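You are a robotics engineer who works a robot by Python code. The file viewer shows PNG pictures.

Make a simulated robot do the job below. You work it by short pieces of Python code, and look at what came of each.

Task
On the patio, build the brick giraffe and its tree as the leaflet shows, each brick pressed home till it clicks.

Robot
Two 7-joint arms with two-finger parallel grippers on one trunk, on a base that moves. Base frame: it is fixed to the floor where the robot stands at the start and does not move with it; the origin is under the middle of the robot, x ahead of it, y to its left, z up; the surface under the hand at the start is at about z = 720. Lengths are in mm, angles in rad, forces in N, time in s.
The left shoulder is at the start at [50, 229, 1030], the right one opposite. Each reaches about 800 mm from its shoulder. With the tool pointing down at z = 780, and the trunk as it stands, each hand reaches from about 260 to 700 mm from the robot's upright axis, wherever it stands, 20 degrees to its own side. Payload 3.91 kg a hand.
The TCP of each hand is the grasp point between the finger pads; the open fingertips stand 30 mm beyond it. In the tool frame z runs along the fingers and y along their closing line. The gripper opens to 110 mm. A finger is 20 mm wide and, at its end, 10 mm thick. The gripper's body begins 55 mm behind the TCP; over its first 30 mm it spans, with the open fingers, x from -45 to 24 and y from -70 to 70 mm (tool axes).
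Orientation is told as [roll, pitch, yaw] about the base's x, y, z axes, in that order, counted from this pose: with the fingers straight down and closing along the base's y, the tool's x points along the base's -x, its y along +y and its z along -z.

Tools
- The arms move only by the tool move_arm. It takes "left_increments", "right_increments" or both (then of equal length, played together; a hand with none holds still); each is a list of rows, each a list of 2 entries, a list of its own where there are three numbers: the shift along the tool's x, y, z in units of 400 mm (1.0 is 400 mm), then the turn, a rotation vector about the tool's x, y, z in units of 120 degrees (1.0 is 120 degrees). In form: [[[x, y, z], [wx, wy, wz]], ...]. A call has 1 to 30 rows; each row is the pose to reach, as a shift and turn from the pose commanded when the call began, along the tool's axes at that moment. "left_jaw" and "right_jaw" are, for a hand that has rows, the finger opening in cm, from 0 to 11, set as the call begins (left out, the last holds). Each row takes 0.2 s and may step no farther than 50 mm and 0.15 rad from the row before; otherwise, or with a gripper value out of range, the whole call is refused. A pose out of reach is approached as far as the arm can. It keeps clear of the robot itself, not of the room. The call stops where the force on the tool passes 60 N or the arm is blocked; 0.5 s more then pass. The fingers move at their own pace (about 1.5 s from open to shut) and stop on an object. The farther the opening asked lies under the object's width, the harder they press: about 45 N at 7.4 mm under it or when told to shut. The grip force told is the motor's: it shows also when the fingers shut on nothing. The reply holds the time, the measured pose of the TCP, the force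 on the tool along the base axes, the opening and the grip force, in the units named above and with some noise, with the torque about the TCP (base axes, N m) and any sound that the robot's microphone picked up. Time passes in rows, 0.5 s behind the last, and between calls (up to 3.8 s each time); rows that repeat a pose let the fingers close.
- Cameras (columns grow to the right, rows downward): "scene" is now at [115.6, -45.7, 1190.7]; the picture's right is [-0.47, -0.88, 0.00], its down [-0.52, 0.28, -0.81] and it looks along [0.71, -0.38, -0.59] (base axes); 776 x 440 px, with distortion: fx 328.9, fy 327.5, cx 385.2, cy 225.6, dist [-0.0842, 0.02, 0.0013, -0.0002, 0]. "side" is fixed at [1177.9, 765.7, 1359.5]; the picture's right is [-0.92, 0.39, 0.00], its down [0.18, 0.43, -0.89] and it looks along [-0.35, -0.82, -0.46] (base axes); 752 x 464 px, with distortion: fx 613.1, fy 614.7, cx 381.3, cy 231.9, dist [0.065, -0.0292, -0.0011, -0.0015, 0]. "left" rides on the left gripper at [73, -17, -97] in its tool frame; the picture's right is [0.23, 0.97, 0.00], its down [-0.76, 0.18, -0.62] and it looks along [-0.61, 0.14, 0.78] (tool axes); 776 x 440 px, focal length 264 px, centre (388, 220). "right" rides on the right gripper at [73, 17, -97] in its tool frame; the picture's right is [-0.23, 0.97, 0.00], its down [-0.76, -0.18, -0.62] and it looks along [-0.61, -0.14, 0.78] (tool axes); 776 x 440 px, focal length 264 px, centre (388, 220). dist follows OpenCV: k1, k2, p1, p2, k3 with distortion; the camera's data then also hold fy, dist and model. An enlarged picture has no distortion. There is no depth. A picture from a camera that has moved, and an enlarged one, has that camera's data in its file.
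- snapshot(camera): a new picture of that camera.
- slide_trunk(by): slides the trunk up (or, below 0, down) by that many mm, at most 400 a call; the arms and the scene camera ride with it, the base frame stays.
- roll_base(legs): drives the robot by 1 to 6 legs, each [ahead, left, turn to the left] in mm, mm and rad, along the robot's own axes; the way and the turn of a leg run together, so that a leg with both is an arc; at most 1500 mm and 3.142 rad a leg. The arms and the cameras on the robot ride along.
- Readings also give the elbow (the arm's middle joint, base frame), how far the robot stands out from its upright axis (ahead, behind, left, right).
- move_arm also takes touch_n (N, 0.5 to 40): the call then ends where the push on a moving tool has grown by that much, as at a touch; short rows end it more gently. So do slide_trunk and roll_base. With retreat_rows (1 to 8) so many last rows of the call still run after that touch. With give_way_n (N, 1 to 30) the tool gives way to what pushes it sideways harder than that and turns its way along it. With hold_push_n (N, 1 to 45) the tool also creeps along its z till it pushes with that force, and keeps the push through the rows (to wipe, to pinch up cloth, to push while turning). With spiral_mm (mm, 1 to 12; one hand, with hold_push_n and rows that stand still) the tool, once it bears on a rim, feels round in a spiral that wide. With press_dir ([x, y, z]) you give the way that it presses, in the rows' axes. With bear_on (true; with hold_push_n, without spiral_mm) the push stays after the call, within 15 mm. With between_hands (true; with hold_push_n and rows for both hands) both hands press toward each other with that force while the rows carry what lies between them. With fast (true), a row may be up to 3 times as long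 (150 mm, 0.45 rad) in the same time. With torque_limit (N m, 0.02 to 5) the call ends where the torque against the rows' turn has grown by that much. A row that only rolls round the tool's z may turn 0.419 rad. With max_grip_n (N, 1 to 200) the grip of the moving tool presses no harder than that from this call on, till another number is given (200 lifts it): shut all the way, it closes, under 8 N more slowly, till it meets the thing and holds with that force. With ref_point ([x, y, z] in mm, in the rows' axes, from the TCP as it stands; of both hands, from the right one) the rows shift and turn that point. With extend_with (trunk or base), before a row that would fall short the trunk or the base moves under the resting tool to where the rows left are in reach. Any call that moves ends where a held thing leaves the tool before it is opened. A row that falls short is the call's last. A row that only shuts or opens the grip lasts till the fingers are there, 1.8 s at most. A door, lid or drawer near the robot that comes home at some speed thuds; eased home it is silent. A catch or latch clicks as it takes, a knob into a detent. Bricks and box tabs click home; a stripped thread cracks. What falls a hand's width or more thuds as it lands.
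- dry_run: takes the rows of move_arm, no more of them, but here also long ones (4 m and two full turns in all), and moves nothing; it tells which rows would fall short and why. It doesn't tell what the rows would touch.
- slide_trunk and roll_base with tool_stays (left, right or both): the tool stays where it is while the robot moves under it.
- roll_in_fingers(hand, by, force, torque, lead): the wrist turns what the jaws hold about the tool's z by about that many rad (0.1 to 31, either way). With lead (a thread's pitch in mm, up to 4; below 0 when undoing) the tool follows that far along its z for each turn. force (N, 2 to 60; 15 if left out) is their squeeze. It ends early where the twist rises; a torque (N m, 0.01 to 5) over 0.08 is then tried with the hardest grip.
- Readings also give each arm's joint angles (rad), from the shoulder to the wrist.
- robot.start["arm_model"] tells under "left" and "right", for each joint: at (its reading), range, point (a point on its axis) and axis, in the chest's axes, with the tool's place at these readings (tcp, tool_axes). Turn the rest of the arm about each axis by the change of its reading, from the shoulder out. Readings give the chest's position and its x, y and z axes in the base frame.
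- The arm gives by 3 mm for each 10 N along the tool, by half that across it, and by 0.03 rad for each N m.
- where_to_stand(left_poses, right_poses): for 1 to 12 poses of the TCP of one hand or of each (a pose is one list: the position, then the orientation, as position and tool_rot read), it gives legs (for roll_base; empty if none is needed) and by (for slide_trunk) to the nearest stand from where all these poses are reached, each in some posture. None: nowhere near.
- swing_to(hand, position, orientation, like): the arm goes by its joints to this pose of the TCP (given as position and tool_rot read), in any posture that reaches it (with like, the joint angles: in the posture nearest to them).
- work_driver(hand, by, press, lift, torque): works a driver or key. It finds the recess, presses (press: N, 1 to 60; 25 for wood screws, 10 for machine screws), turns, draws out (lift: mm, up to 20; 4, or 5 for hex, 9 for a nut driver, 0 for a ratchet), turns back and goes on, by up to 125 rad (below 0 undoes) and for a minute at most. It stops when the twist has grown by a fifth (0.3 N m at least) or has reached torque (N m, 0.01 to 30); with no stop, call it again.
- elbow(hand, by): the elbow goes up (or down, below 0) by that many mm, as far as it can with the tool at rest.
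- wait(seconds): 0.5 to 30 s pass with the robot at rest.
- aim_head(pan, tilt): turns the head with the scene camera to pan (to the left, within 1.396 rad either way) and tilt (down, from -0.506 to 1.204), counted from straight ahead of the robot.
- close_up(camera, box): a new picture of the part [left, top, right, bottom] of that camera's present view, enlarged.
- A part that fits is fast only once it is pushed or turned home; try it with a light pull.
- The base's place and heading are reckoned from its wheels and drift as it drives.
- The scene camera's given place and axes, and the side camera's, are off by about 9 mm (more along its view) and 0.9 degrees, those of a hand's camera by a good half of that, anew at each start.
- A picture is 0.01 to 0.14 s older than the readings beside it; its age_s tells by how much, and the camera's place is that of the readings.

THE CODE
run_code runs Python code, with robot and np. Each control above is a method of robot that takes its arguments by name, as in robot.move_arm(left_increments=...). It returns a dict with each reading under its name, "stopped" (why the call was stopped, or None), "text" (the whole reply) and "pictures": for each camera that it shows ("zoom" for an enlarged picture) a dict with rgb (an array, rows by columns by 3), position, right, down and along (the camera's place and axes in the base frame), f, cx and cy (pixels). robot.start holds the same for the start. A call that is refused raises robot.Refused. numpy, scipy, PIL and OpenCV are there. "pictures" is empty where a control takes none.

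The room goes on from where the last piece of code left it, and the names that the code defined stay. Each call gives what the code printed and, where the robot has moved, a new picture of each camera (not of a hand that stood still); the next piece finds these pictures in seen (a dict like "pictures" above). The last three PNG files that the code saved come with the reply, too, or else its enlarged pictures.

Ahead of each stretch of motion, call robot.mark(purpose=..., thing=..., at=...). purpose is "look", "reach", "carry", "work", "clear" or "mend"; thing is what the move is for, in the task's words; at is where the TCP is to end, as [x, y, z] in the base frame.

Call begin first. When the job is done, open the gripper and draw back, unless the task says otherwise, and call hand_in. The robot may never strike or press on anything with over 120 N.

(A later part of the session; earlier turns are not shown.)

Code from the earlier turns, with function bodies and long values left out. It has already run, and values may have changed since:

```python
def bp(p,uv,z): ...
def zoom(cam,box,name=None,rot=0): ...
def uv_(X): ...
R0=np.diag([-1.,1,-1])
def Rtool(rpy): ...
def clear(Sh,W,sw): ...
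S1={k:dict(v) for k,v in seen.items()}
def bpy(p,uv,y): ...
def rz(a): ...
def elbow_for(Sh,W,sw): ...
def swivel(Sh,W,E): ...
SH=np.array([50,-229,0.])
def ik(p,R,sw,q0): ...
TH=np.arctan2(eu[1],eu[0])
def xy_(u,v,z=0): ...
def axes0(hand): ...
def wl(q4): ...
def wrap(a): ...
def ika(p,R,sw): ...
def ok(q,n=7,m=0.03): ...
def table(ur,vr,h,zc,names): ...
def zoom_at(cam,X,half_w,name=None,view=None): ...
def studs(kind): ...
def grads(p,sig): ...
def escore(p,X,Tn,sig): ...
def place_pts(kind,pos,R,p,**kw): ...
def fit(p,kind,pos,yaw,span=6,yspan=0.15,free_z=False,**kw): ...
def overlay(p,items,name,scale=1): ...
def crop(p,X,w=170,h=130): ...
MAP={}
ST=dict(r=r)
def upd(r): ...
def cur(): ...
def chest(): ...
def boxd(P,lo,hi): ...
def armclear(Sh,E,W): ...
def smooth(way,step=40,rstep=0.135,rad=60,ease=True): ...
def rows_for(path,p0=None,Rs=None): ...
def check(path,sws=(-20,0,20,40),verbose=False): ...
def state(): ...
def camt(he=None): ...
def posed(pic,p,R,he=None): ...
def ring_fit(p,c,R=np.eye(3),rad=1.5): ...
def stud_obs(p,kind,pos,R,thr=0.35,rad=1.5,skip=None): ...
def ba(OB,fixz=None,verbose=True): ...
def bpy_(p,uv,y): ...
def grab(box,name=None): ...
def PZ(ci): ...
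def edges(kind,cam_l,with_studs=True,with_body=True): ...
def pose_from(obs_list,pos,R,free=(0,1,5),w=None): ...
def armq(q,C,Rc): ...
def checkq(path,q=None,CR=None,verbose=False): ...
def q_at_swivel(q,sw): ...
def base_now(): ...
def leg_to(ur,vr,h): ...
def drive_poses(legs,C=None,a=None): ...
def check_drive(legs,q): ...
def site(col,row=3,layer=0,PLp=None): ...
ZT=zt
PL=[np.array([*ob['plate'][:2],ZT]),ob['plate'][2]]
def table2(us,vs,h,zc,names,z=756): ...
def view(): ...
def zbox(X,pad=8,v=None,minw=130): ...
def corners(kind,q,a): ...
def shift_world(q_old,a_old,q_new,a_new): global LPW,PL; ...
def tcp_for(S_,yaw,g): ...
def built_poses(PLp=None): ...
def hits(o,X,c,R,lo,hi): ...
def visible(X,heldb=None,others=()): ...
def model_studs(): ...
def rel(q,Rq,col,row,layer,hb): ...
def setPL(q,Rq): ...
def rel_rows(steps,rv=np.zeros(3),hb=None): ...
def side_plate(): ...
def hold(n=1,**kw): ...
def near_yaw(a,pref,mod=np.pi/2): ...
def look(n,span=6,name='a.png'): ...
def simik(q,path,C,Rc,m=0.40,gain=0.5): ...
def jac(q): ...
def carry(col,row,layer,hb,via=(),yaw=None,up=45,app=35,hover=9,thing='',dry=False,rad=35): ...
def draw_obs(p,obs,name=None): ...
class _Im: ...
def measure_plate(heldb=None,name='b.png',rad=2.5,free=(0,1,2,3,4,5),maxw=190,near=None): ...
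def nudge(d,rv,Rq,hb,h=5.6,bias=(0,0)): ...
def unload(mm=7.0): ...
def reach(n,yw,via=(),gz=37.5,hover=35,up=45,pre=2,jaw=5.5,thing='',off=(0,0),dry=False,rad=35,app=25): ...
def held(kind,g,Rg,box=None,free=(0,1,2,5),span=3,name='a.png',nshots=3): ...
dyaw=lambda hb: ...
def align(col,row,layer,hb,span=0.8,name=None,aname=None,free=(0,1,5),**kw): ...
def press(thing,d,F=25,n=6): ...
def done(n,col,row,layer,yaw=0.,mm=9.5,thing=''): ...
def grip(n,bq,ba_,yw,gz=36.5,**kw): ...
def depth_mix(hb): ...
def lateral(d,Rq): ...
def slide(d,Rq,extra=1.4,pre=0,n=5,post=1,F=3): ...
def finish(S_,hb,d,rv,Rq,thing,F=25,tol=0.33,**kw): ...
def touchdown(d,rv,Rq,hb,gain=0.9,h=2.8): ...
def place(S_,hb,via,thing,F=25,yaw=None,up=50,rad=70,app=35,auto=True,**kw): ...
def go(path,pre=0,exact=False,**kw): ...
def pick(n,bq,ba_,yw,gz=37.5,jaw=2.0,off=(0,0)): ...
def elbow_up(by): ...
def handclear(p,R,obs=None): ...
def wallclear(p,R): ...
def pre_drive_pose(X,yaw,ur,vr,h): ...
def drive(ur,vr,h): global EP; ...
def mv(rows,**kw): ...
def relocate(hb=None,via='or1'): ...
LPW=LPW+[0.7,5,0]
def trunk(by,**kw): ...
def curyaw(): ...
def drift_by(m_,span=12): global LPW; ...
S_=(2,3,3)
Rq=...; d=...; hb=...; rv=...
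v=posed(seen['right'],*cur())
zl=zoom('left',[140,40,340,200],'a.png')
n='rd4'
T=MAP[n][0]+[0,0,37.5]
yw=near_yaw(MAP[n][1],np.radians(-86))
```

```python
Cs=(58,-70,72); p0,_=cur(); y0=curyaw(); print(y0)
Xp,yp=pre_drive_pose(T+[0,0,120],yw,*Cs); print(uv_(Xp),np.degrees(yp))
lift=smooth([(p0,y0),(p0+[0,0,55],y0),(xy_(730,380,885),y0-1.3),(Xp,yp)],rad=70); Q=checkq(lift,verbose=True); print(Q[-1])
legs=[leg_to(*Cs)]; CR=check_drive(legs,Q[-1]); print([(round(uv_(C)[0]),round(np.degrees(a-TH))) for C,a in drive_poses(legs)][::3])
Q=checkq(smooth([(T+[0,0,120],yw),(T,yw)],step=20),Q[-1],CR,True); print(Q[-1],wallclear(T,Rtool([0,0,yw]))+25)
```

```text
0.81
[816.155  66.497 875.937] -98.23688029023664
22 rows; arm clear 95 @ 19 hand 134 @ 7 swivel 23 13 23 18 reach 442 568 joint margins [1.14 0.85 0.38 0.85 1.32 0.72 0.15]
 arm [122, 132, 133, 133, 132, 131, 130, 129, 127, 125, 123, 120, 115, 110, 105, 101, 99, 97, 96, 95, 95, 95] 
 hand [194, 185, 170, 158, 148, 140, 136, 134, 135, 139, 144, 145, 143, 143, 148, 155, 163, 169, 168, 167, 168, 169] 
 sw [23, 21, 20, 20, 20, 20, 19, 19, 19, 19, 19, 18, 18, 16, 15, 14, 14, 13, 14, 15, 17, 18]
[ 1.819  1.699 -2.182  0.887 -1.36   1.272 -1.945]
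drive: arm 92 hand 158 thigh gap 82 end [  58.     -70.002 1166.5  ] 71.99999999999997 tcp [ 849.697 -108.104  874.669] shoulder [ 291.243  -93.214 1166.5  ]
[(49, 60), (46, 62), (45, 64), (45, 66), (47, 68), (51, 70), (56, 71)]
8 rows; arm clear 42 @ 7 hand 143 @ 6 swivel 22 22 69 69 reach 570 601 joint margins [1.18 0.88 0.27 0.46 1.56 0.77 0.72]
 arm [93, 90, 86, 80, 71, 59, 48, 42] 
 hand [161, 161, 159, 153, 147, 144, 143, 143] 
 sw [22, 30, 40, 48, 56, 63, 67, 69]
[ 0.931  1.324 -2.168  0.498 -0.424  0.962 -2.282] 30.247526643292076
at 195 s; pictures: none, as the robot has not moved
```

```python
done('slope',*S_,mm=10,thing="slope brick on the rump")
p0,_=cur(); lift=smooth([(p0,y0),(p0+[0,0,55],y0),(xy_(730,380,885),y0-1.3),(Xp,yp)],rad=70)
robot.mark(purpose="reach",thing="last round brown brick (trunk, step 6), behind the leaflet",at=T.tolist())
go(lift,pre=2,right_jaw=5.5); state()
if not ST['r']['stopped'] and np.linalg.norm(cur()[0]-Xp)<8: drive(*Cs)
```

```text
unloaded: F [-0.4, -0.4, 3.7] z 817.5
t 201.9 stopped None | p [ 652.6 -492.3  874.8] uv [815.  65.] rot [0.002, -0.001, -1.716] F [-0.3, 0.2, 0.7] T [0.02, -0.02, -0.01] w 54.6 grip 0.1
  q [1.763, 1.717, -2.117, 0.913, -1.372, 1.272, -1.936] swivel 18 elbow [ 529.   24. 1149.] clear 94 167 chest [ 222.1  170.3 1163.4] base [219.5, 171.1, 0.312]
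   ["right joints allow a turn about the tool's z of: [4.887, -1.047]", 'stops so far: 1']
drive: arm 89 hand 155 thigh gap 82 end [  58.     -70.002 1163.4  ] 72.00000000000001 tcp [ 847.708 -111.191  873.747] shoulder [ 291.243  -93.214 1163.4  ]
t 204.3 stopped None | p [ 556.8 -652.8  875.1] uv [ 850. -118.] rot [0.002, -0.003, -1.498] F [-0.5, 0.3, 0.5] T [-0.01, 0.04, 0.02] w 54.6 grip 0.0
  q [1.763, 1.716, -2.117, 0.909, -1.368, 1.272, -1.939] swivel 17 elbow [ 580. -223. 1147.] clear 96 159 chest [  -9.4  -99.2 1163.3] base [-9.9, -101.1, 0.539]
   ['stops so far: 1']
base [  59.  -80. 1163.] 72.2
at 204 s; pictures: scene, right, left, side
```

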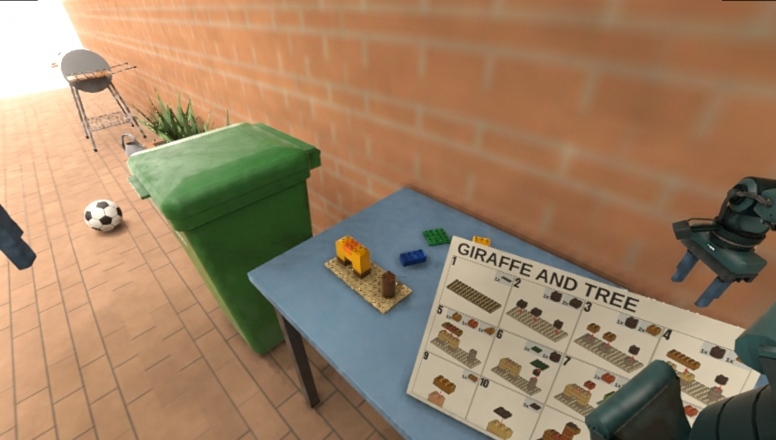

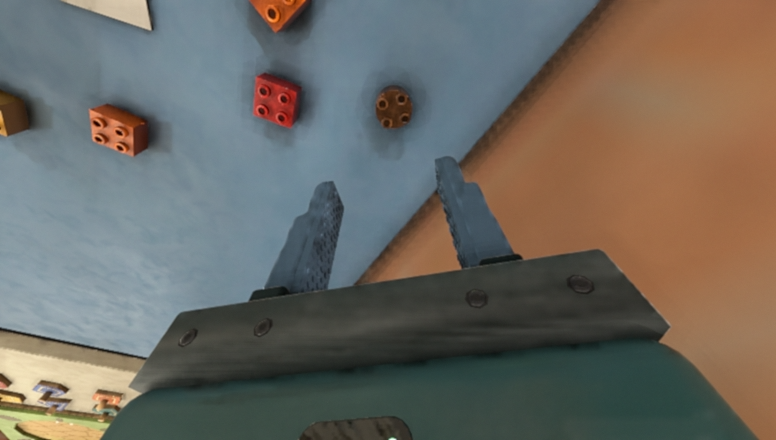

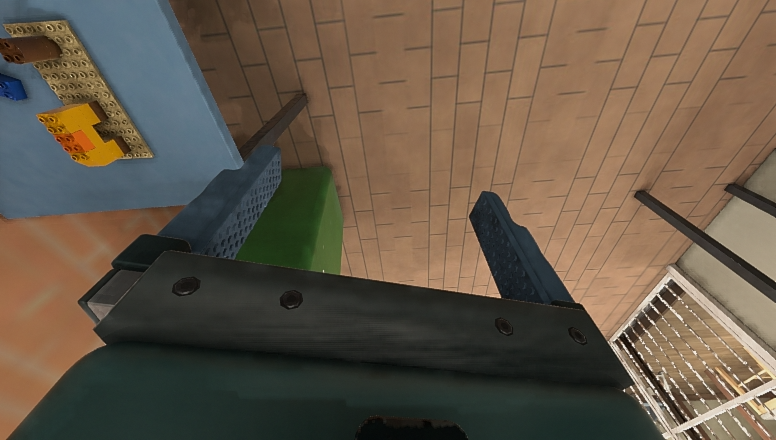

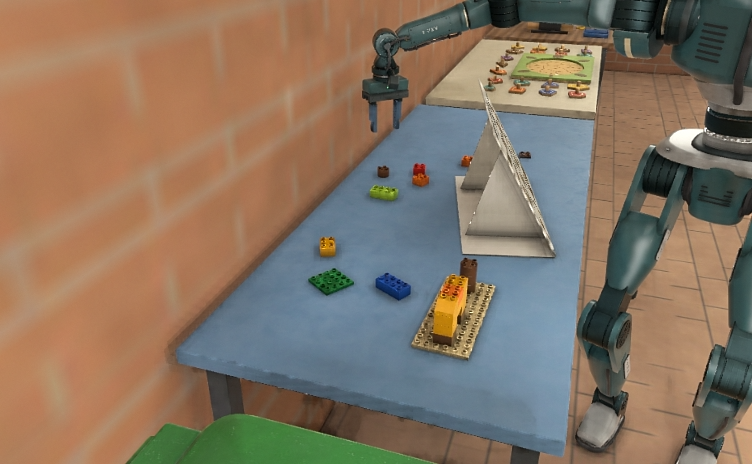

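```python
drift_by('rd4')
for m_ in ('or3','red'):
    q2,a2=look(m_,span=6,name='b.png'); MAP[m_]=(np.r_[q2[:2],ZT],a2)
T=MAP[n][0]+[0,0,37.5]
reach(n,yw,up=0,pre=0,thing="last round brown brick (trunk, step 6)",app=40)
bq,ba_=look(n)
checkq(smooth([(cur()[0],yw),(bq+[0,0,37.5],yw)],step=10),verbose=True)
zoom('side',[350,0,600,150],'c.png')
```

```text
rd4 off map [0.9 1.3 1.3] -0.0 score 0.7 n 4 rms 0.1
or3 off map [ 1.2 -2.6  1.3] 0.1 score 0.75 n 4 rms 0.34
red off map [ 0.1 -1.4  0.9] 0.3 score 0.68 n 4 rms 0.22
5 rows; arm clear 44 @ 4 hand 143 @ 4 swivel 24 24 67 67 reach 569 599 joint margins [1.23 0.89 0.25 0.5  1.59 0.8  0.76]
t 206.0 stopped None | p [ 567.8 -643.7  791.5] uv [ 852. -104.] rot [0.002, -0.003, -1.498] F [-0.1, -0.7, 0.6] T [0.0, -0.01, 0.03] w 54.6 grip 0.0
  q [1.424, 1.45, -2.438, 0.705, -0.696, 0.97, -2.133] swivel 58 elbow [ 597. -150. 1139.] clear 72 149 chest [  -8.8 -100.5 1159.5] base [-10.3, -101.5, 0.539]
   ["right joints allow a turn about the tool's z of: [5.061, -0.873]", 'stops so far: 1']
rd4 off map [ 0.4 -0.4 -0.8] 0.1 score 0.7 n 4 rms 0.1
6 rows; arm clear 44 @ 5 hand 143 @ 5 swivel 55 55 64 64 reach 587 597 joint margins [1.67 1.11 0.27 0.53 2.14 1.03 0.78]
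 arm [67, 62, 56, 51, 46, 44] 
 hand [148, 146, 145, 144, 144, 143] 
 sw [55, 57, 59, 62, 63, 64]
at 206 s; pictures: scene, right, side, b.png, a.png, c.png
```

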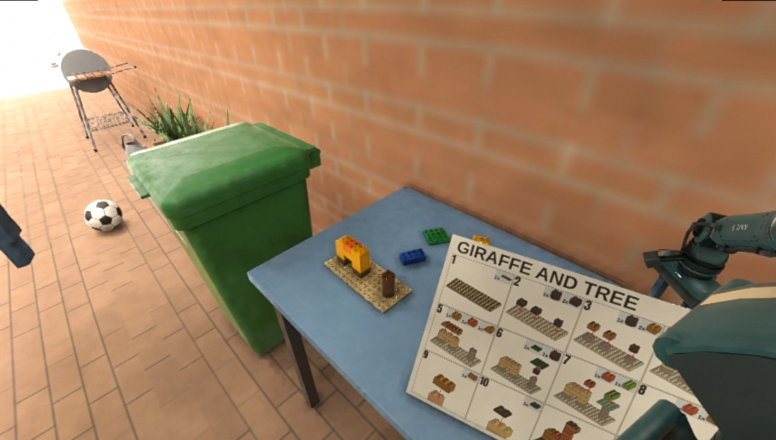

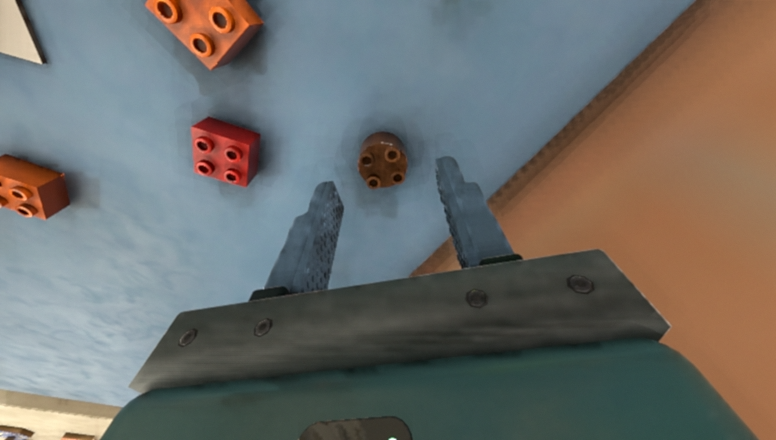

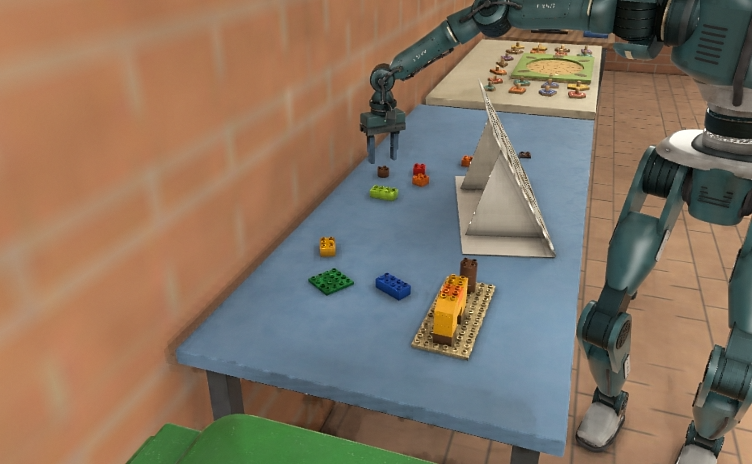

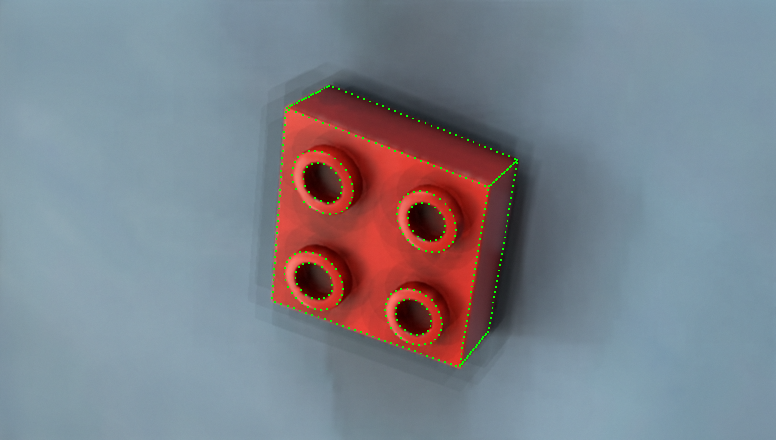

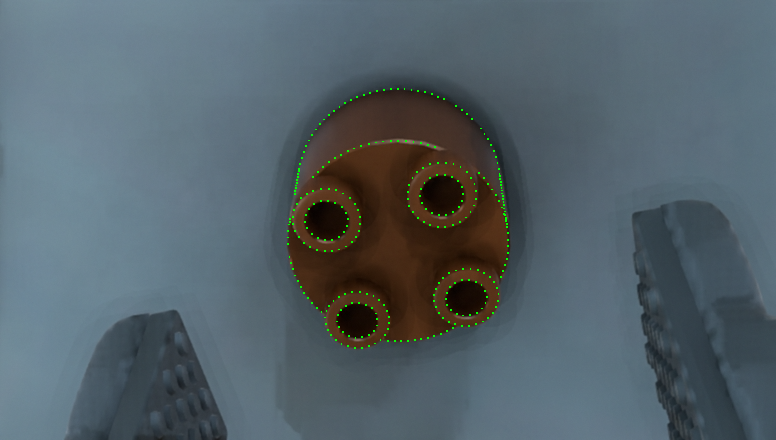

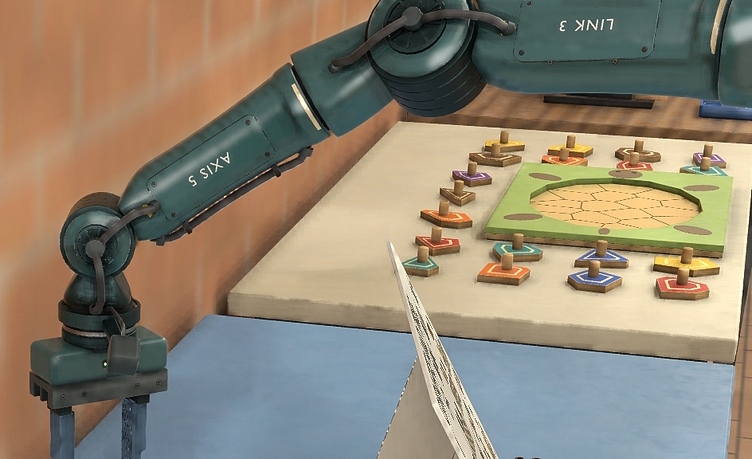

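```python
yw=near_yaw(ba_,yw); hb=grip(n,bq,ba_,yw,gz=37)
p0,_=cur(); y0=curyaw(); A_=(58,275,60); YP=PL[1]-np.pi
lift=smooth([(p0,y0),(p0+[0,0,45],y0),(xy_(820,-60,875),y0-0.3)],rad=40); Q=checkq(lift)
legs=[leg_to(*A_)]; CR=check_drive(legs,Q[-1]); print([(round(uv_(C)[0]),round(np.degrees(a-TH))) for C,a in drive_poses(legs)][::3])
_,_,_,t,R=armq(Q[-1],*CR); S_=(12,3,3); Sx=site(*S_)+[0,0,36]
QQ=checkq(smooth([(t,y0-0.3+legs[0][2]),(xy_(690,350,880),YP),(Sx+[0,0,45],YP),(Sx,YP)],rad=60),Q[-1],CR,True)
```

```text
t 207.9 stopped None | p [ 562.2 -644.6  754.2] uv [ 848. -109.] rot [0.002, -0.001, -1.498] F [-0.3, -0.1, -0.1] T [-0.02, -0.01, -0.01] w 30.3 grip 44.9
  q [1.037, 1.34, -2.26, 0.559, -0.447, 0.935, -2.248] swivel 66 elbow [ 597. -133. 1107.] clear 44 140 chest [  -8.8 -100.6 1160. ] base [-10.3, -101.5, 0.539]
   ["right joints allow a turn about the tool's z of: [5.236, -0.698]", 'stops so far: 1']
by kinematics [ 0.    0.   36.79]
held [ 0.68  0.27 35.58] rpy [ 0.    0.   89.74] n 4 rms 0.32
5 rows; arm clear 60 @ 0 hand 142 @ 0 swivel 58 17 58 17 reach 537 589 joint margins [1.42 0.86 0.34 0.64 1.45 0.75 0.84]
drive: arm 93 hand 143 thigh gap 75 end [  58.     275.002 1160.   ] 59.999999999999986 tcp [805.087 134.885 875.   ] shoulder [ 281.32   203.803 1160.   ]
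[(58, 72), (54, 70), (51, 68), (50, 66), (50, 64), (52, 62), (56, 61)]
13 rows; arm clear 35 @ 12 hand 76 @ 8 swivel 16 11 16 15 reach 326 526 joint margins [1.41 0.85 0.62 0.37 0.97 0.72 1.69]
 arm [99, 99, 99, 97, 97, 96, 96, 95, 81, 68, 55, 41, 35] 
 hand [176, 165, 154, 142, 131, 117, 98, 81, 76, 83, 84, 85, 85] 
 sw [16, 15, 14, 13, 12, 12, 11, 11, 11, 11, 12, 14, 15]
at 208 s; pictures: scene, right, side, a.png
```

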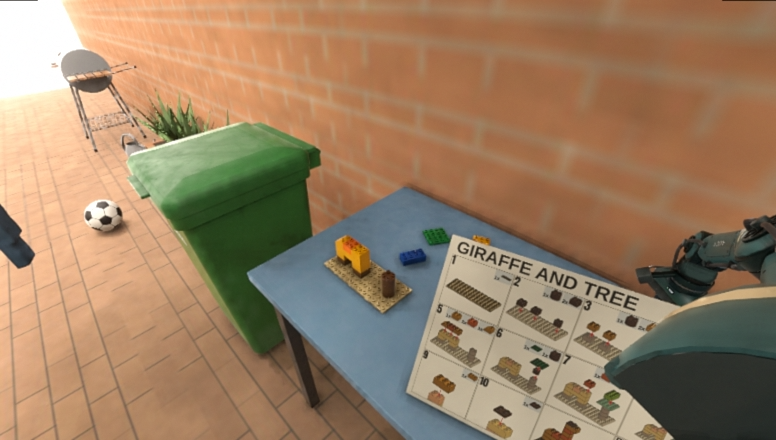

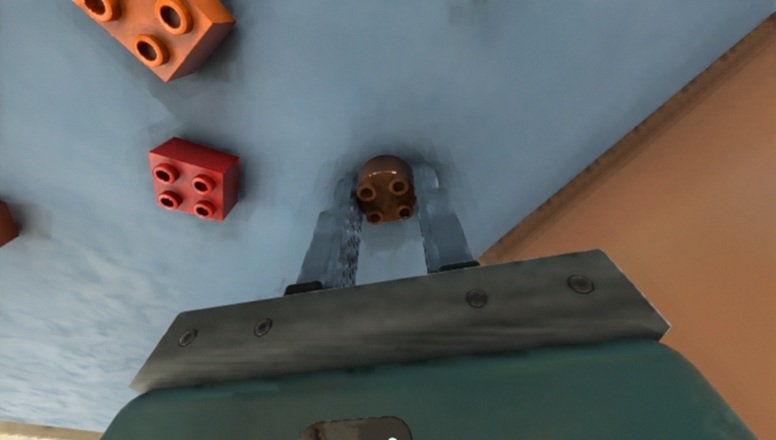

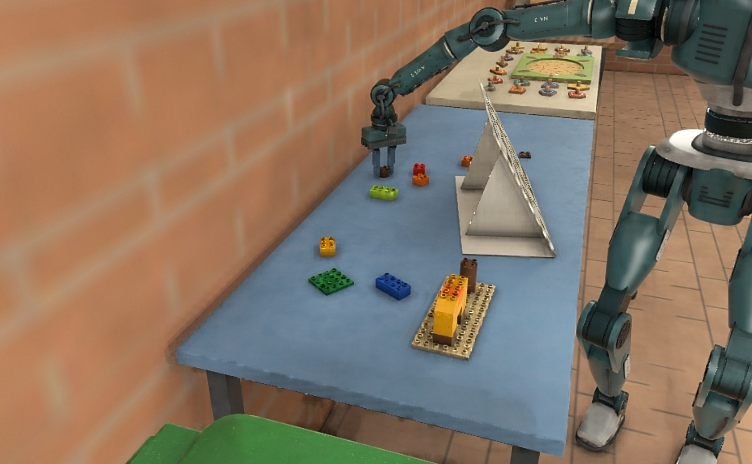

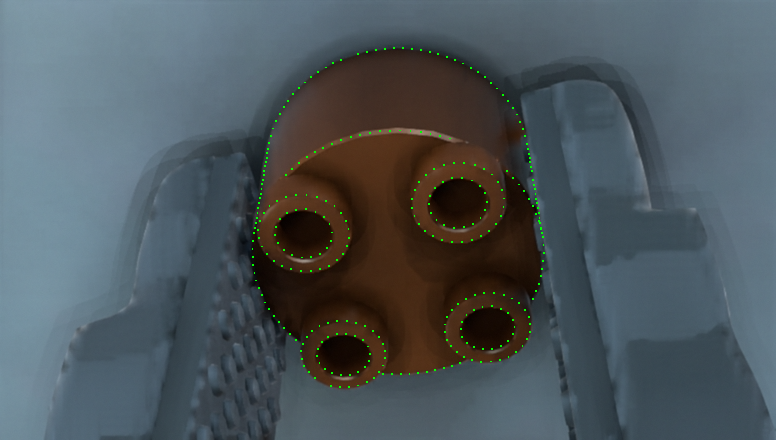

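```python
robot.mark(purpose="carry",thing="fourth round brick to the trunk",at=Sx.tolist())
go(lift); state()
if not ST['r']['stopped']: drive(*A_)
```

```text
t 209.5 stopped None | p [ 572.7 -589.5  874.7] uv [820. -61.] rot [0.006, -0.004, -1.801] F [0.1, 0.3, 0.1] T [-0.01, 0.03, -0.03] w 30.2 grip 44.6
  q [1.583, 1.709, -1.936, 1.136, -1.421, 1.244, -1.403] swivel 17 elbow [ 581. -222. 1157.] clear 95 141 chest [  -9.  -100.5 1163.4] base [-10.3, -101.6, 0.539]
   ["right joints allow a turn about the tool's z of: [4.363, -1.571]", 'stops so far: 1']
drive: arm 94 hand 142 thigh gap 75 end [  58.     275.002 1163.4  ] 59.999999999999986 tcp [804.657 134.725 874.478] shoulder [ 281.32   203.803 1163.4  ]
t 212.0 stopped None | p [ 705.5 -419.7  874.3] uv [806. 155.] rot [0.003, -0.004, -1.999] F [-0.1, -0.2, 0.4] T [-0.04, -0.02, -0.01] w 30.2 grip 43.7
  q [1.581, 1.707, -1.937, 1.134, -1.421, 1.244, -1.405] swivel 17 elbow [ 541.   42. 1156.] clear 100 185 chest [ 232.2  174.5 1164. ] base [230.4, 173.6, 0.337]
   ['stops so far: 1']
base [  58.  285. 1164.] 60.7
at 212 s; pictures: scene, right, left, side
```

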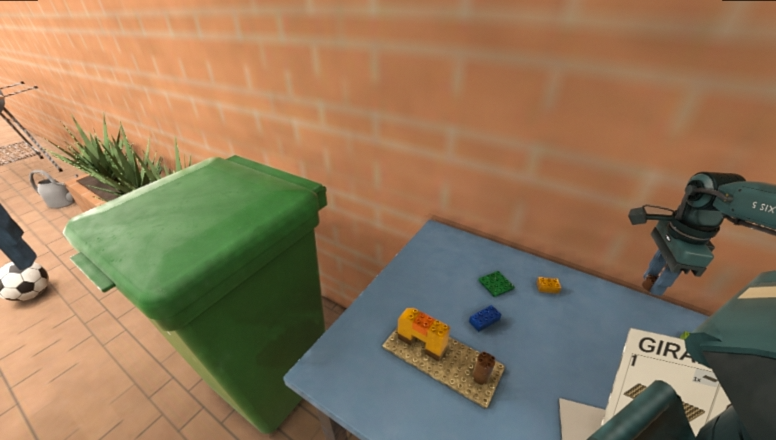

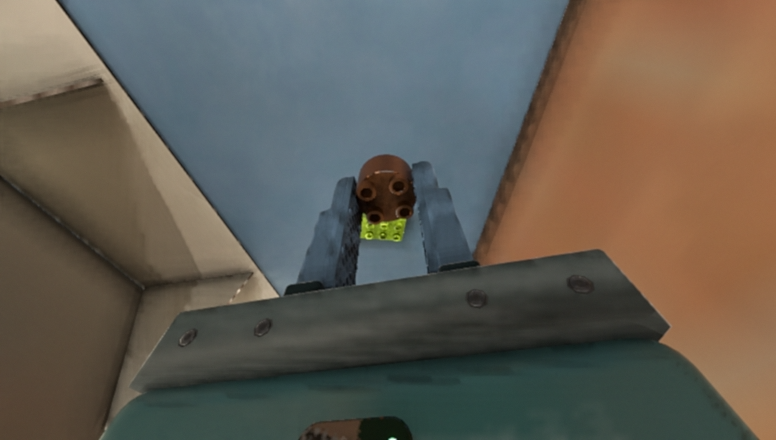

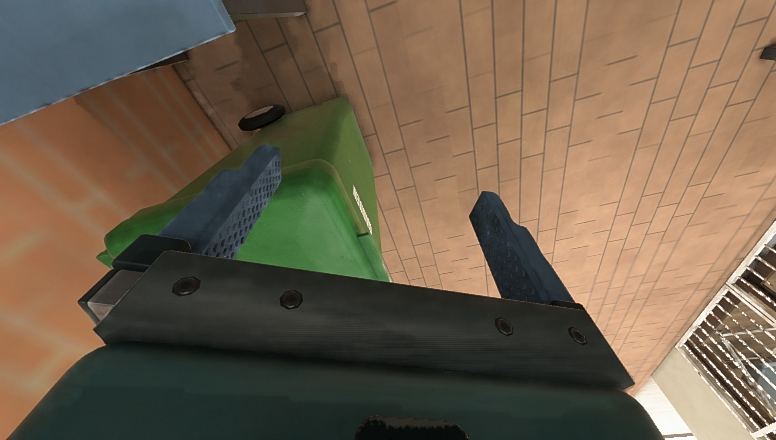

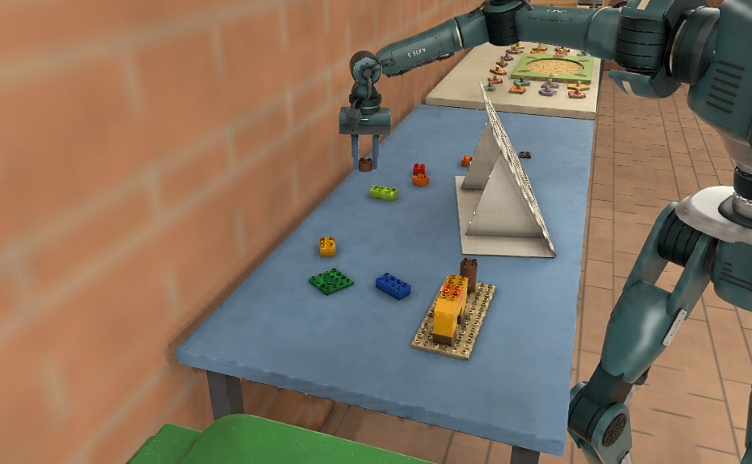

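```python
q2,a2=look('lime',span=9,name='c.png')
YP=PL[1]-np.pi
ck,hb,d,rv,Rq=place(S_,hb,[(xy_(690,350,880),YP)],"fourth round brick on the trunk",up=0,rad=60,auto=False)
```

```text
lime off map [-1.5 -1.8 -0.2] 0.5 score 0.48 n 6 rms 0.29
15 rows; arm clear 36 @ 14 hand 75 @ 8 swivel 17 12 17 16 reach 318 526 joint margins [1.38 0.85 0.56 0.33 0.95 0.74 1.69]
t 215.8 stopped None | p [645.1 -51.  827.9] uv [516. 390.] rot [0.005, 0.0, -2.329] F [-0.4, -0.6, 0.0] T [-0.01, 0.03, 0.02] w 30.2 grip 44.9
  q [1.368, 1.41, -1.899, 2.143, -1.908, 1.155, 0.333] swivel 15 elbow [ 579.  126. 1147.] clear 41 84 chest [ 231.8  175.8 1166.3] base [230.8, 173.9, 0.337]
   ["right joints allow a turn about the tool's z of: [2.618, -3.316]", 'stops so far: 1']
held [ 1.19  0.35 34.97] rpy [ 0.   0.  89.9] n 4 rms 0.26
held [ 1.    0.27 35.28] rpy [ 0.   0.  89.9] n 4 rms 0.38
plate moved [-1.97 -2.19 -0.34] yaw 0.26 tilt [ 0.07 -0.06] n 36 rms 0.37 {}
to site (plate axes) [ -2.86   0.3  -10.62] turn left (deg, plate axes) [ 0.36 -0.06  0.3 ]
at 216 s; pictures: scene, right, side, c.png, a.png, b.png
```

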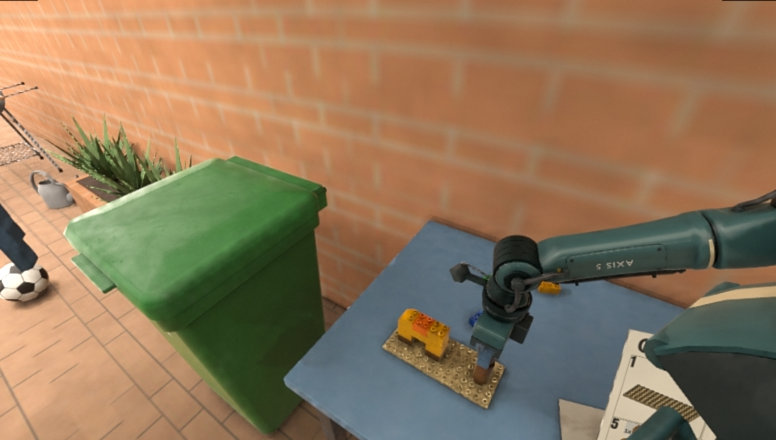

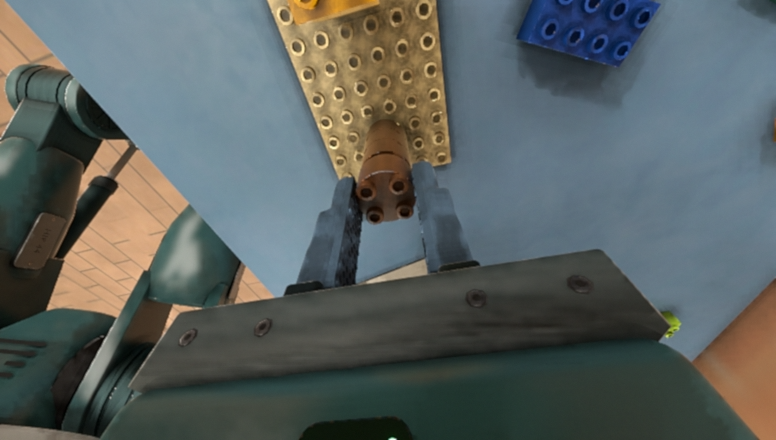

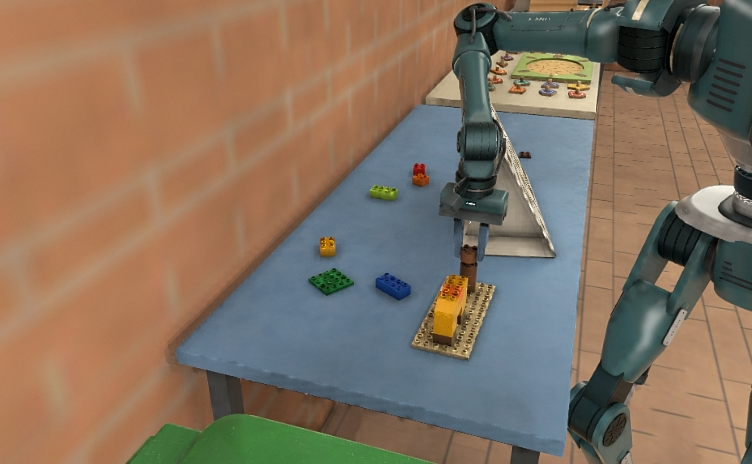

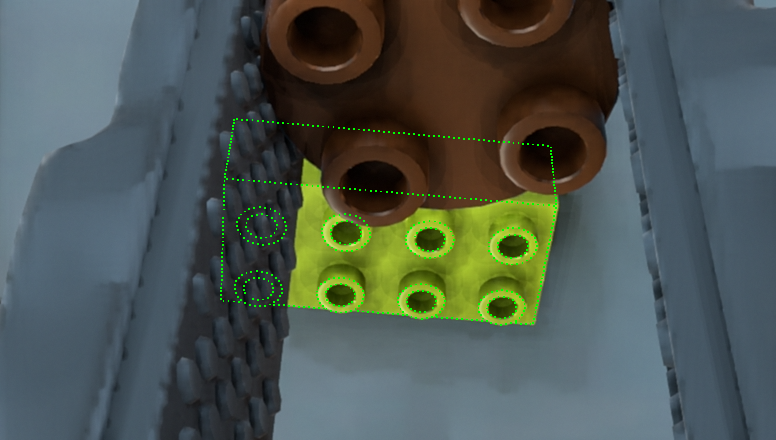

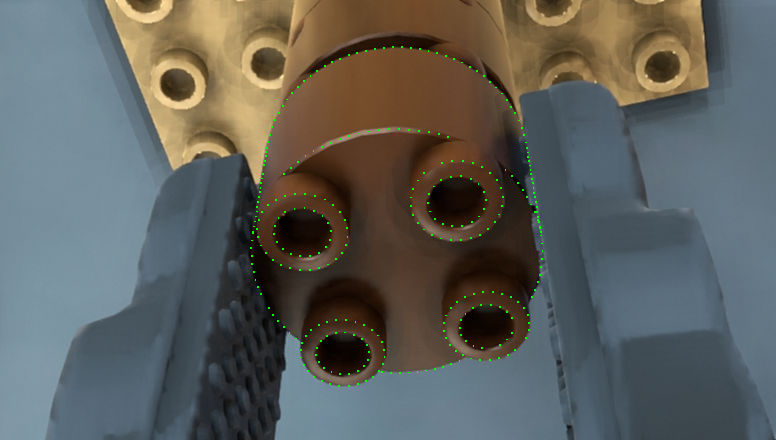

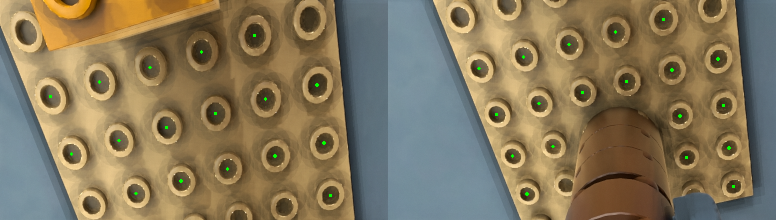

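```python
touchdown(d,rv,Rq,hb); hb,d,rv,Rq=align(*S_,hb)
if lateral(d,Rq)<2.6: ck,hb,d,rv,Rq=finish(S_,hb,d,rv,Rq,"press the fourth round brick home")
```

```text
t 216.9 stopped None | p [644.1 -53.7 822.1] uv [517. 387.] rot [0.005, 0.0, -2.329] F [-0.1, -0.1, 4.7] T [-0.01, 0.03, 0.03] w 30.2 grip 45.3
  q [1.349, 1.408, -1.908, 2.138, -1.927, 1.133, 0.337] swivel 15 elbow [ 576.  126. 1145.] clear 36 81 chest [ 231.5  175.9 1166.4] base [230.8, 173.9, 0.337]
   ["right joints allow a turn about the tool's z of: [2.618, -3.316]", 'stops so far: 1']
held [ 0.99  0.28 35.28] rpy [ 0.    0.   90.01] n 4 rms 0.4
plate moved [ 1.27 -1.21  1.3 ] yaw -0.22 tilt [ 0.14 -0.14] n 36 rms 0.32 {}
to site (plate axes) [-0.31 -0.08 -3.29] turn left (deg, plate axes) [ 0.43 -0.14 -0.04]
t 218.3 stopped None | p [644.  -53.5 817.4] uv [517. 388.] rot [0.007, 0.002, -2.329] F [-2.2, -4.3, 26.1] T [-0.09, 0.13, -0.03] w 30.2 grip 44.7
  q [1.337, 1.403, -1.906, 2.129, -1.934, 1.122, 0.337] swivel 16 elbow [ 579.  129. 1144.] clear 34 81 chest [ 230.8  175.5 1166.2] base [230.8, 173.9, 0.337]
   ["right joints allow a turn about the tool's z of: [2.618, -3.316]", 'heard: click', 'stops so far: 1']
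held [ 1.01  0.26 35.28] rpy [ 0.    0.   89.92] n 4 rms 0.51
plate moved [0.34 0.21 0.1 ] yaw -0.02 tilt [-0.01 -0.28] n 34 rms 0.31 {}
to site (plate axes) [-0.23 -0.12  0.01] turn left (deg, plate axes) [ 0.39 -0.17  0.03]
CLICK
at 218 s; pictures: scene, right, side, a.png
```

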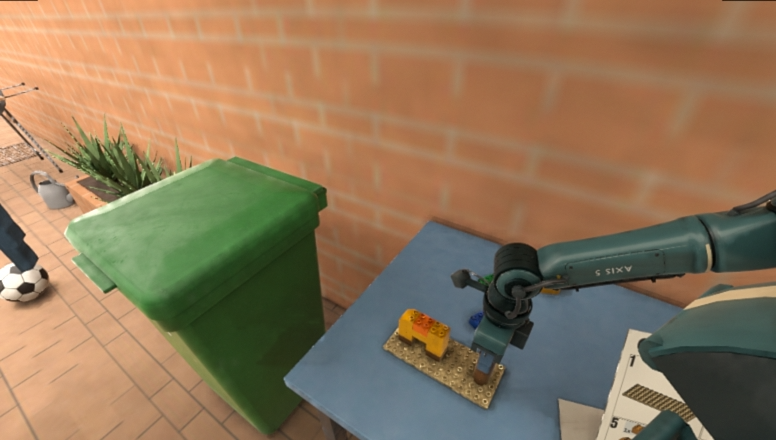

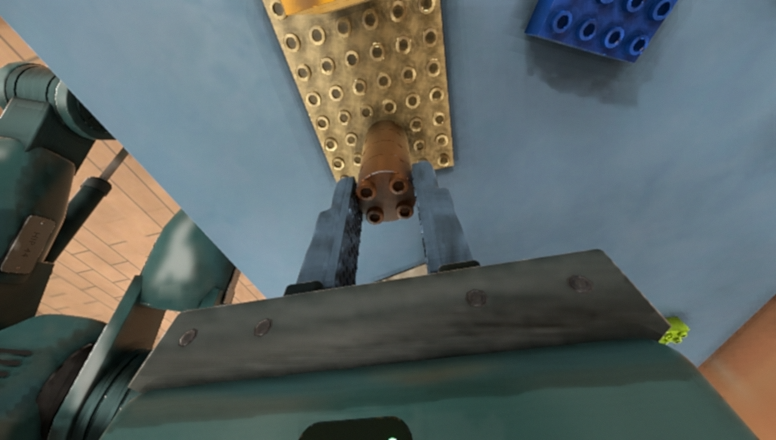

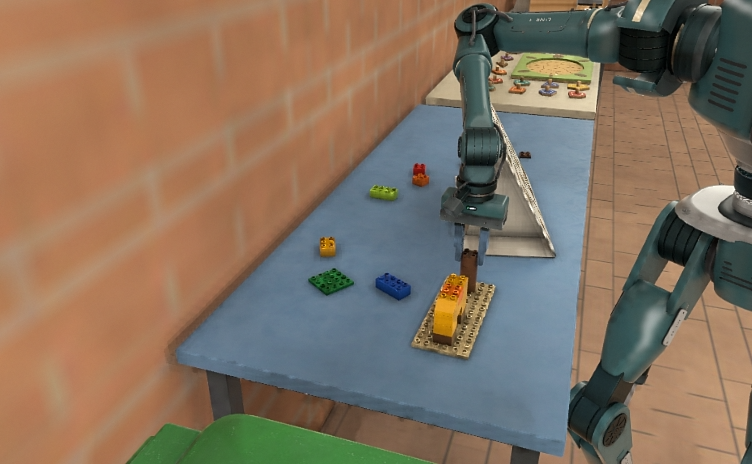

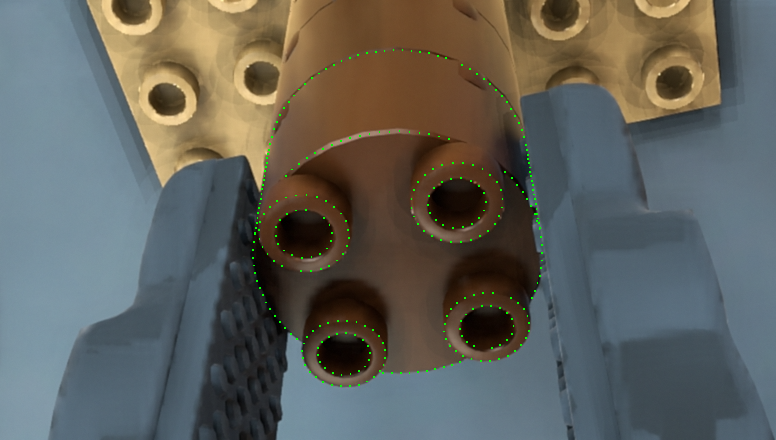

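```python
done('rd4',*S_,mm=10,thing="fourth round brick")
n='green'; YP=PL[1]-np.pi; yw=near_yaw(MAP[n][1],np.radians(-160)); print(np.degrees(yw))
reach(n,yw,via=[(xy_(690,420,865),(YP+yw)/2)],gz=30.5,hover=32,jaw=8.5,thing="green 4x4 plate (crown, step 6)",up=45,rad=60)
bq,ba_=look(n)
```

```text
unloaded: F [0.8, 0.2, -0.4] z 817.9
-164.6450051059334
11 rows; arm clear 44 @ 0 hand 81 @ 0 swivel 14 12 24 24 reach 323 588 joint margins [1.51 1.1  0.69 0.35 0.97 0.77 2.69]
t 222.9 stopped None | p [ 875.2 -183.3  783.1] uv [776. 444.] rot [0.002, 0.0, -2.873] F [-0.1, -0.5, -0.4] T [0.02, -0.03, -0.01] w 84.9 grip 0.1
  q [1.213, 0.977, -1.696, 0.796, -1.414, 1.129, -0.138] swivel 18 elbow [ 583.  250. 1098.] clear 59 264 chest [ 231.7  176.2 1166.3] base [230.8, 173.9, 0.337]
   ["right joints allow a turn about the tool's z of: [3.142, -2.793]", 'stops so far: 1']
green off map [-2.6  1.1  0.7] 0.3 score 0.65 n 16 rms 0.21
at 223 s; pictures: scene, right, side, a.png
```

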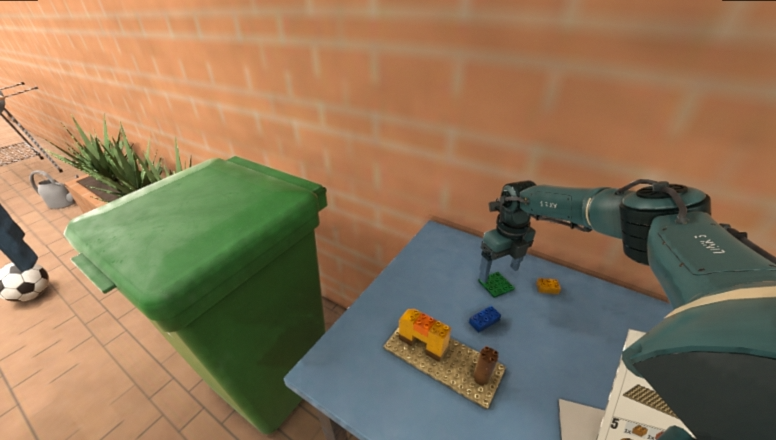

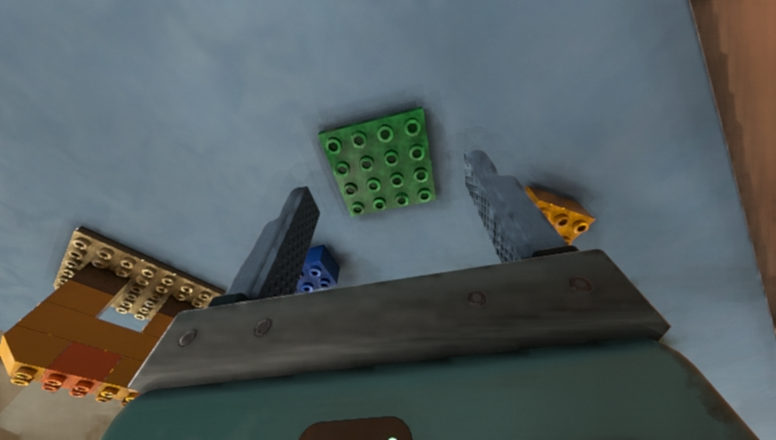

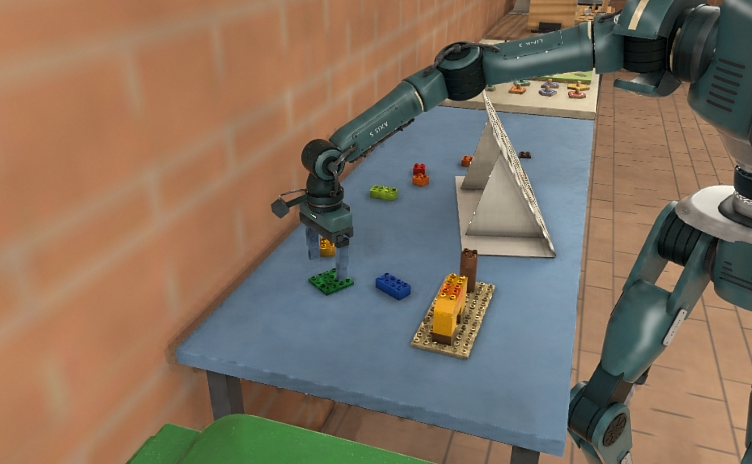

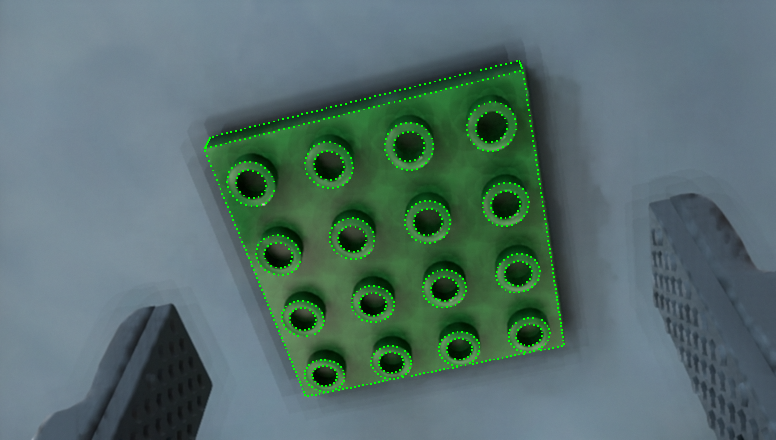

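```python
def pick_low(n,bq,ba_,yw,jaw):
    p0,_=cur(); T=bq+[0,0,35]
    path=smooth([(p0,curyaw()),(T+[0,0,(p0[2]-T[2])*0.5],yw),(T,yw)],step=18,rad=10)+[(T-[0,0,1.3*(i+1)],yw) for i in range(7)]
    checkq(path); go(path,exact=True,touch_n=2.5); state()
    p,R=cur(); print('brick underside in tool',(R.T@(bq-p)).round(1))
yw=near_yaw(ba_,yw); pick_low(n,bq,ba_,yw,5.0)
MAP[n]=(bq,ba_); q2,a2=look(n,span=3); p,R=cur(); print('seen in tool',(R.T@(q2-p)).round(2))
```

```text
11 rows; arm clear 39 @ 10 hand 250 @ 8 swivel 19 19 21 21 reach 578 587 joint margins [1.77 1.31 0.87 0.66 1.45 0.89 2.81]
t 225.8 stopped stopped in row 10 (right hand): the force on the tool changed by as much as was asked; the commanded pose now lies on the row's line, as far along as the tool got | p [ 868.3 -180.8  751. ] uv [769. 441.] rot [0.002, 0.0, -2.872] F [1.1, 0.1, 0.3] T [-0.01, 0.02, 0.0] w 84.8 grip 0.2
  q [1.141, 0.941, -1.691, 0.757, -1.398, 1.066, -0.148] swivel 21 elbow [ 580.  256. 1084.] clear 47 250 chest [ 231.8  176.3 1166.3] base [230.8, 173.9, 0.337]
   ["right joints allow a turn about the tool's z of: [3.142, -2.793]", 'stops so far: 1', "stopped in row 10 (right hand): the force on the tool changed by as much as was asked; the commanded pose now lies on the row's line, as far along as the tool got"]
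brick underside in tool [ 2.1  0.6 31.8]
green off map [ 0.7 -1.4  0.8] 0.1 score 0.64 n 16 rms 0.32
seen in tool [ 2.42  2.09 31.07]
at 226 s; pictures: scene, right, side, a.png
```

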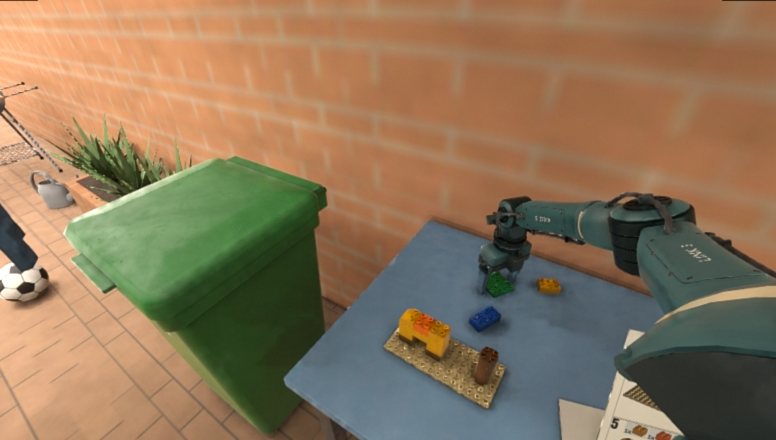

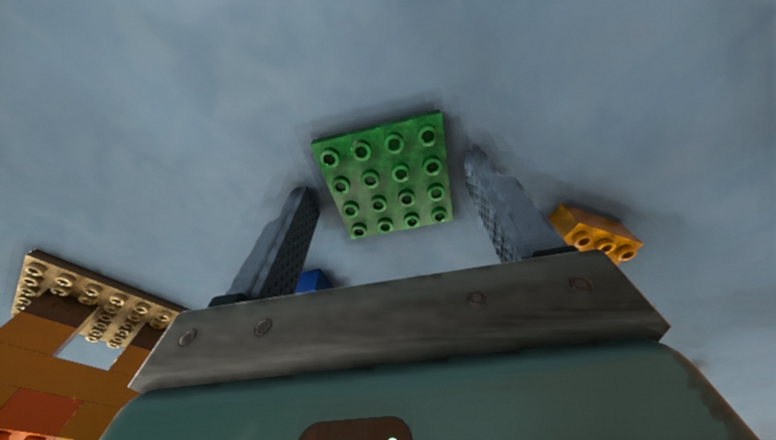

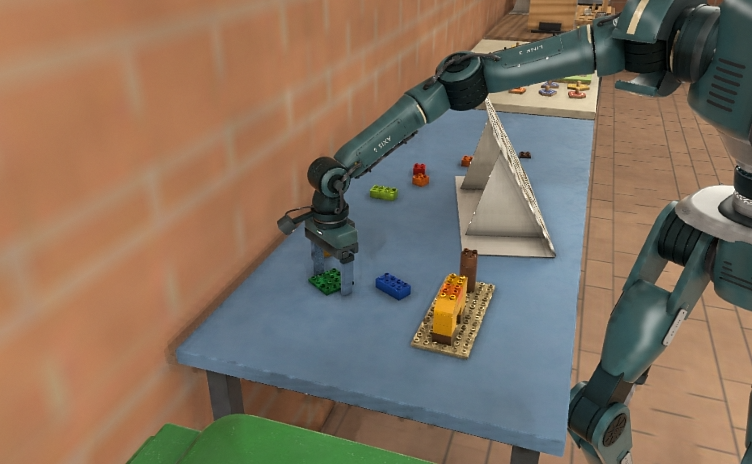

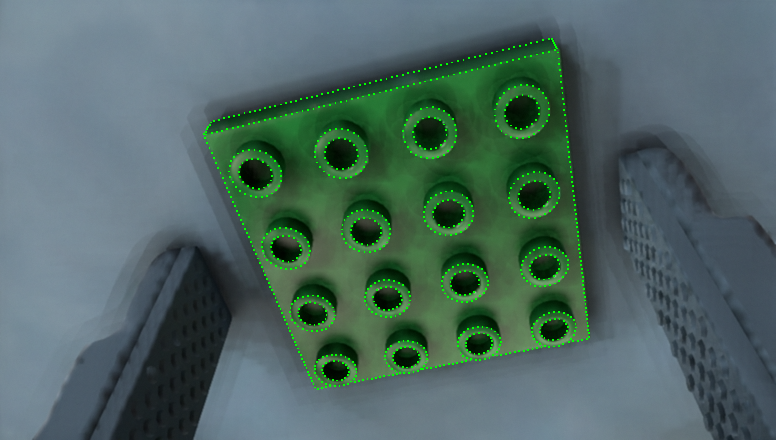

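```python
hold(1,right_jaw=5.0); state()
g,Rg,_=held('p44',np.array([2.4,0.3,31.1]),R0.T@rz(ba_-yw),span=2.5); hb=('p44',g,Rg)
held('p44',g,Rg,span=0.8,free=(0,1,2,3,4,5),name=None)
S_=(12,3,4)
if 58<ST['r']['right_gripper_width']<65:
    ck,hb,d,rv,Rq=place(S_,hb,[(xy_(680,410,875),(YP+yw)/2)],"green 4x4 plate on the trunk",up=60,rad=60,auto=False)
    held('p44',hb[1],hb[2],span=0.8,free=(0,1,2,3,4,5),name=None)
```

```text
t 226.6 stopped None | p [ 868.3 -180.8  751.1] uv [769. 441.] rot [0.002, 0.0, -2.872] F [-0.3, -0.3, 0.2] T [0.0, 0.03, 0.01] w 62.5 grip 44.7
  q [1.141, 0.941, -1.691, 0.757, -1.398, 1.066, -0.147] swivel 21 elbow [ 580.  256. 1084.] clear 47 250 chest [ 231.9  176.2 1166.3] base [230.8, 173.9, 0.337]
   ["right joints allow a turn about the tool's z of: [3.142, -2.793]", 'stops so far: 1']
held [ 2.65  0.27 31.08] rpy [  0.     0.   179.72] n 16 rms 0.35
held [ 2.57  0.23 31.19] rpy [  0.18   0.1  179.68] n 16 rms 0.32
13 rows; arm clear 40 @ 12 hand 80 @ 9 swivel 19 10 19 14 reach 313 576 joint margins [1.56 1.07 0.75 0.31 0.96 0.72 2.7 ]
t 229.3 stopped None | p [640.4 -54.4 842.1] uv [515. 385.] rot [0.003, -0.003, -2.323] F [0.9, -0.3, -0.3] T [0.02, 0.0, 0.02] w 62.5 grip 44.7
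  q [1.244, 1.456, -1.73, 2.18, -1.894, 1.204, 0.302] swivel 12 elbow [ 574.  110. 1147.] clear 44 79 chest [ 231.8  176.2 1166.3] base [230.8, 173.9, 0.337]
   ["right joints allow a turn about the tool's z of: [2.618, -3.316]", 'stops so far: 1']
held [ 2.61  0.28 31.29] rpy [  0.     0.   179.72] n 16 rms 0.33
held [ 2.66  0.29 31.19] rpy [  0.     0.   179.72] n 16 rms 0.33
plate moved [-1.57  0.5   1.01] yaw 0.06 tilt [ 0.15 -0.46] n 39 rms 0.34 {}
to site (plate axes) [ 0.27 -1.11 -8.91] turn left (deg, plate axes) [ 0.32 -0.64 -0.05]
held [ 2.5   0.22 31.39] rpy [  0.16   0.27 179.69] n 16 rms 0.29
at 229 s; pictures: scene, right, side, a.png, b.png
```

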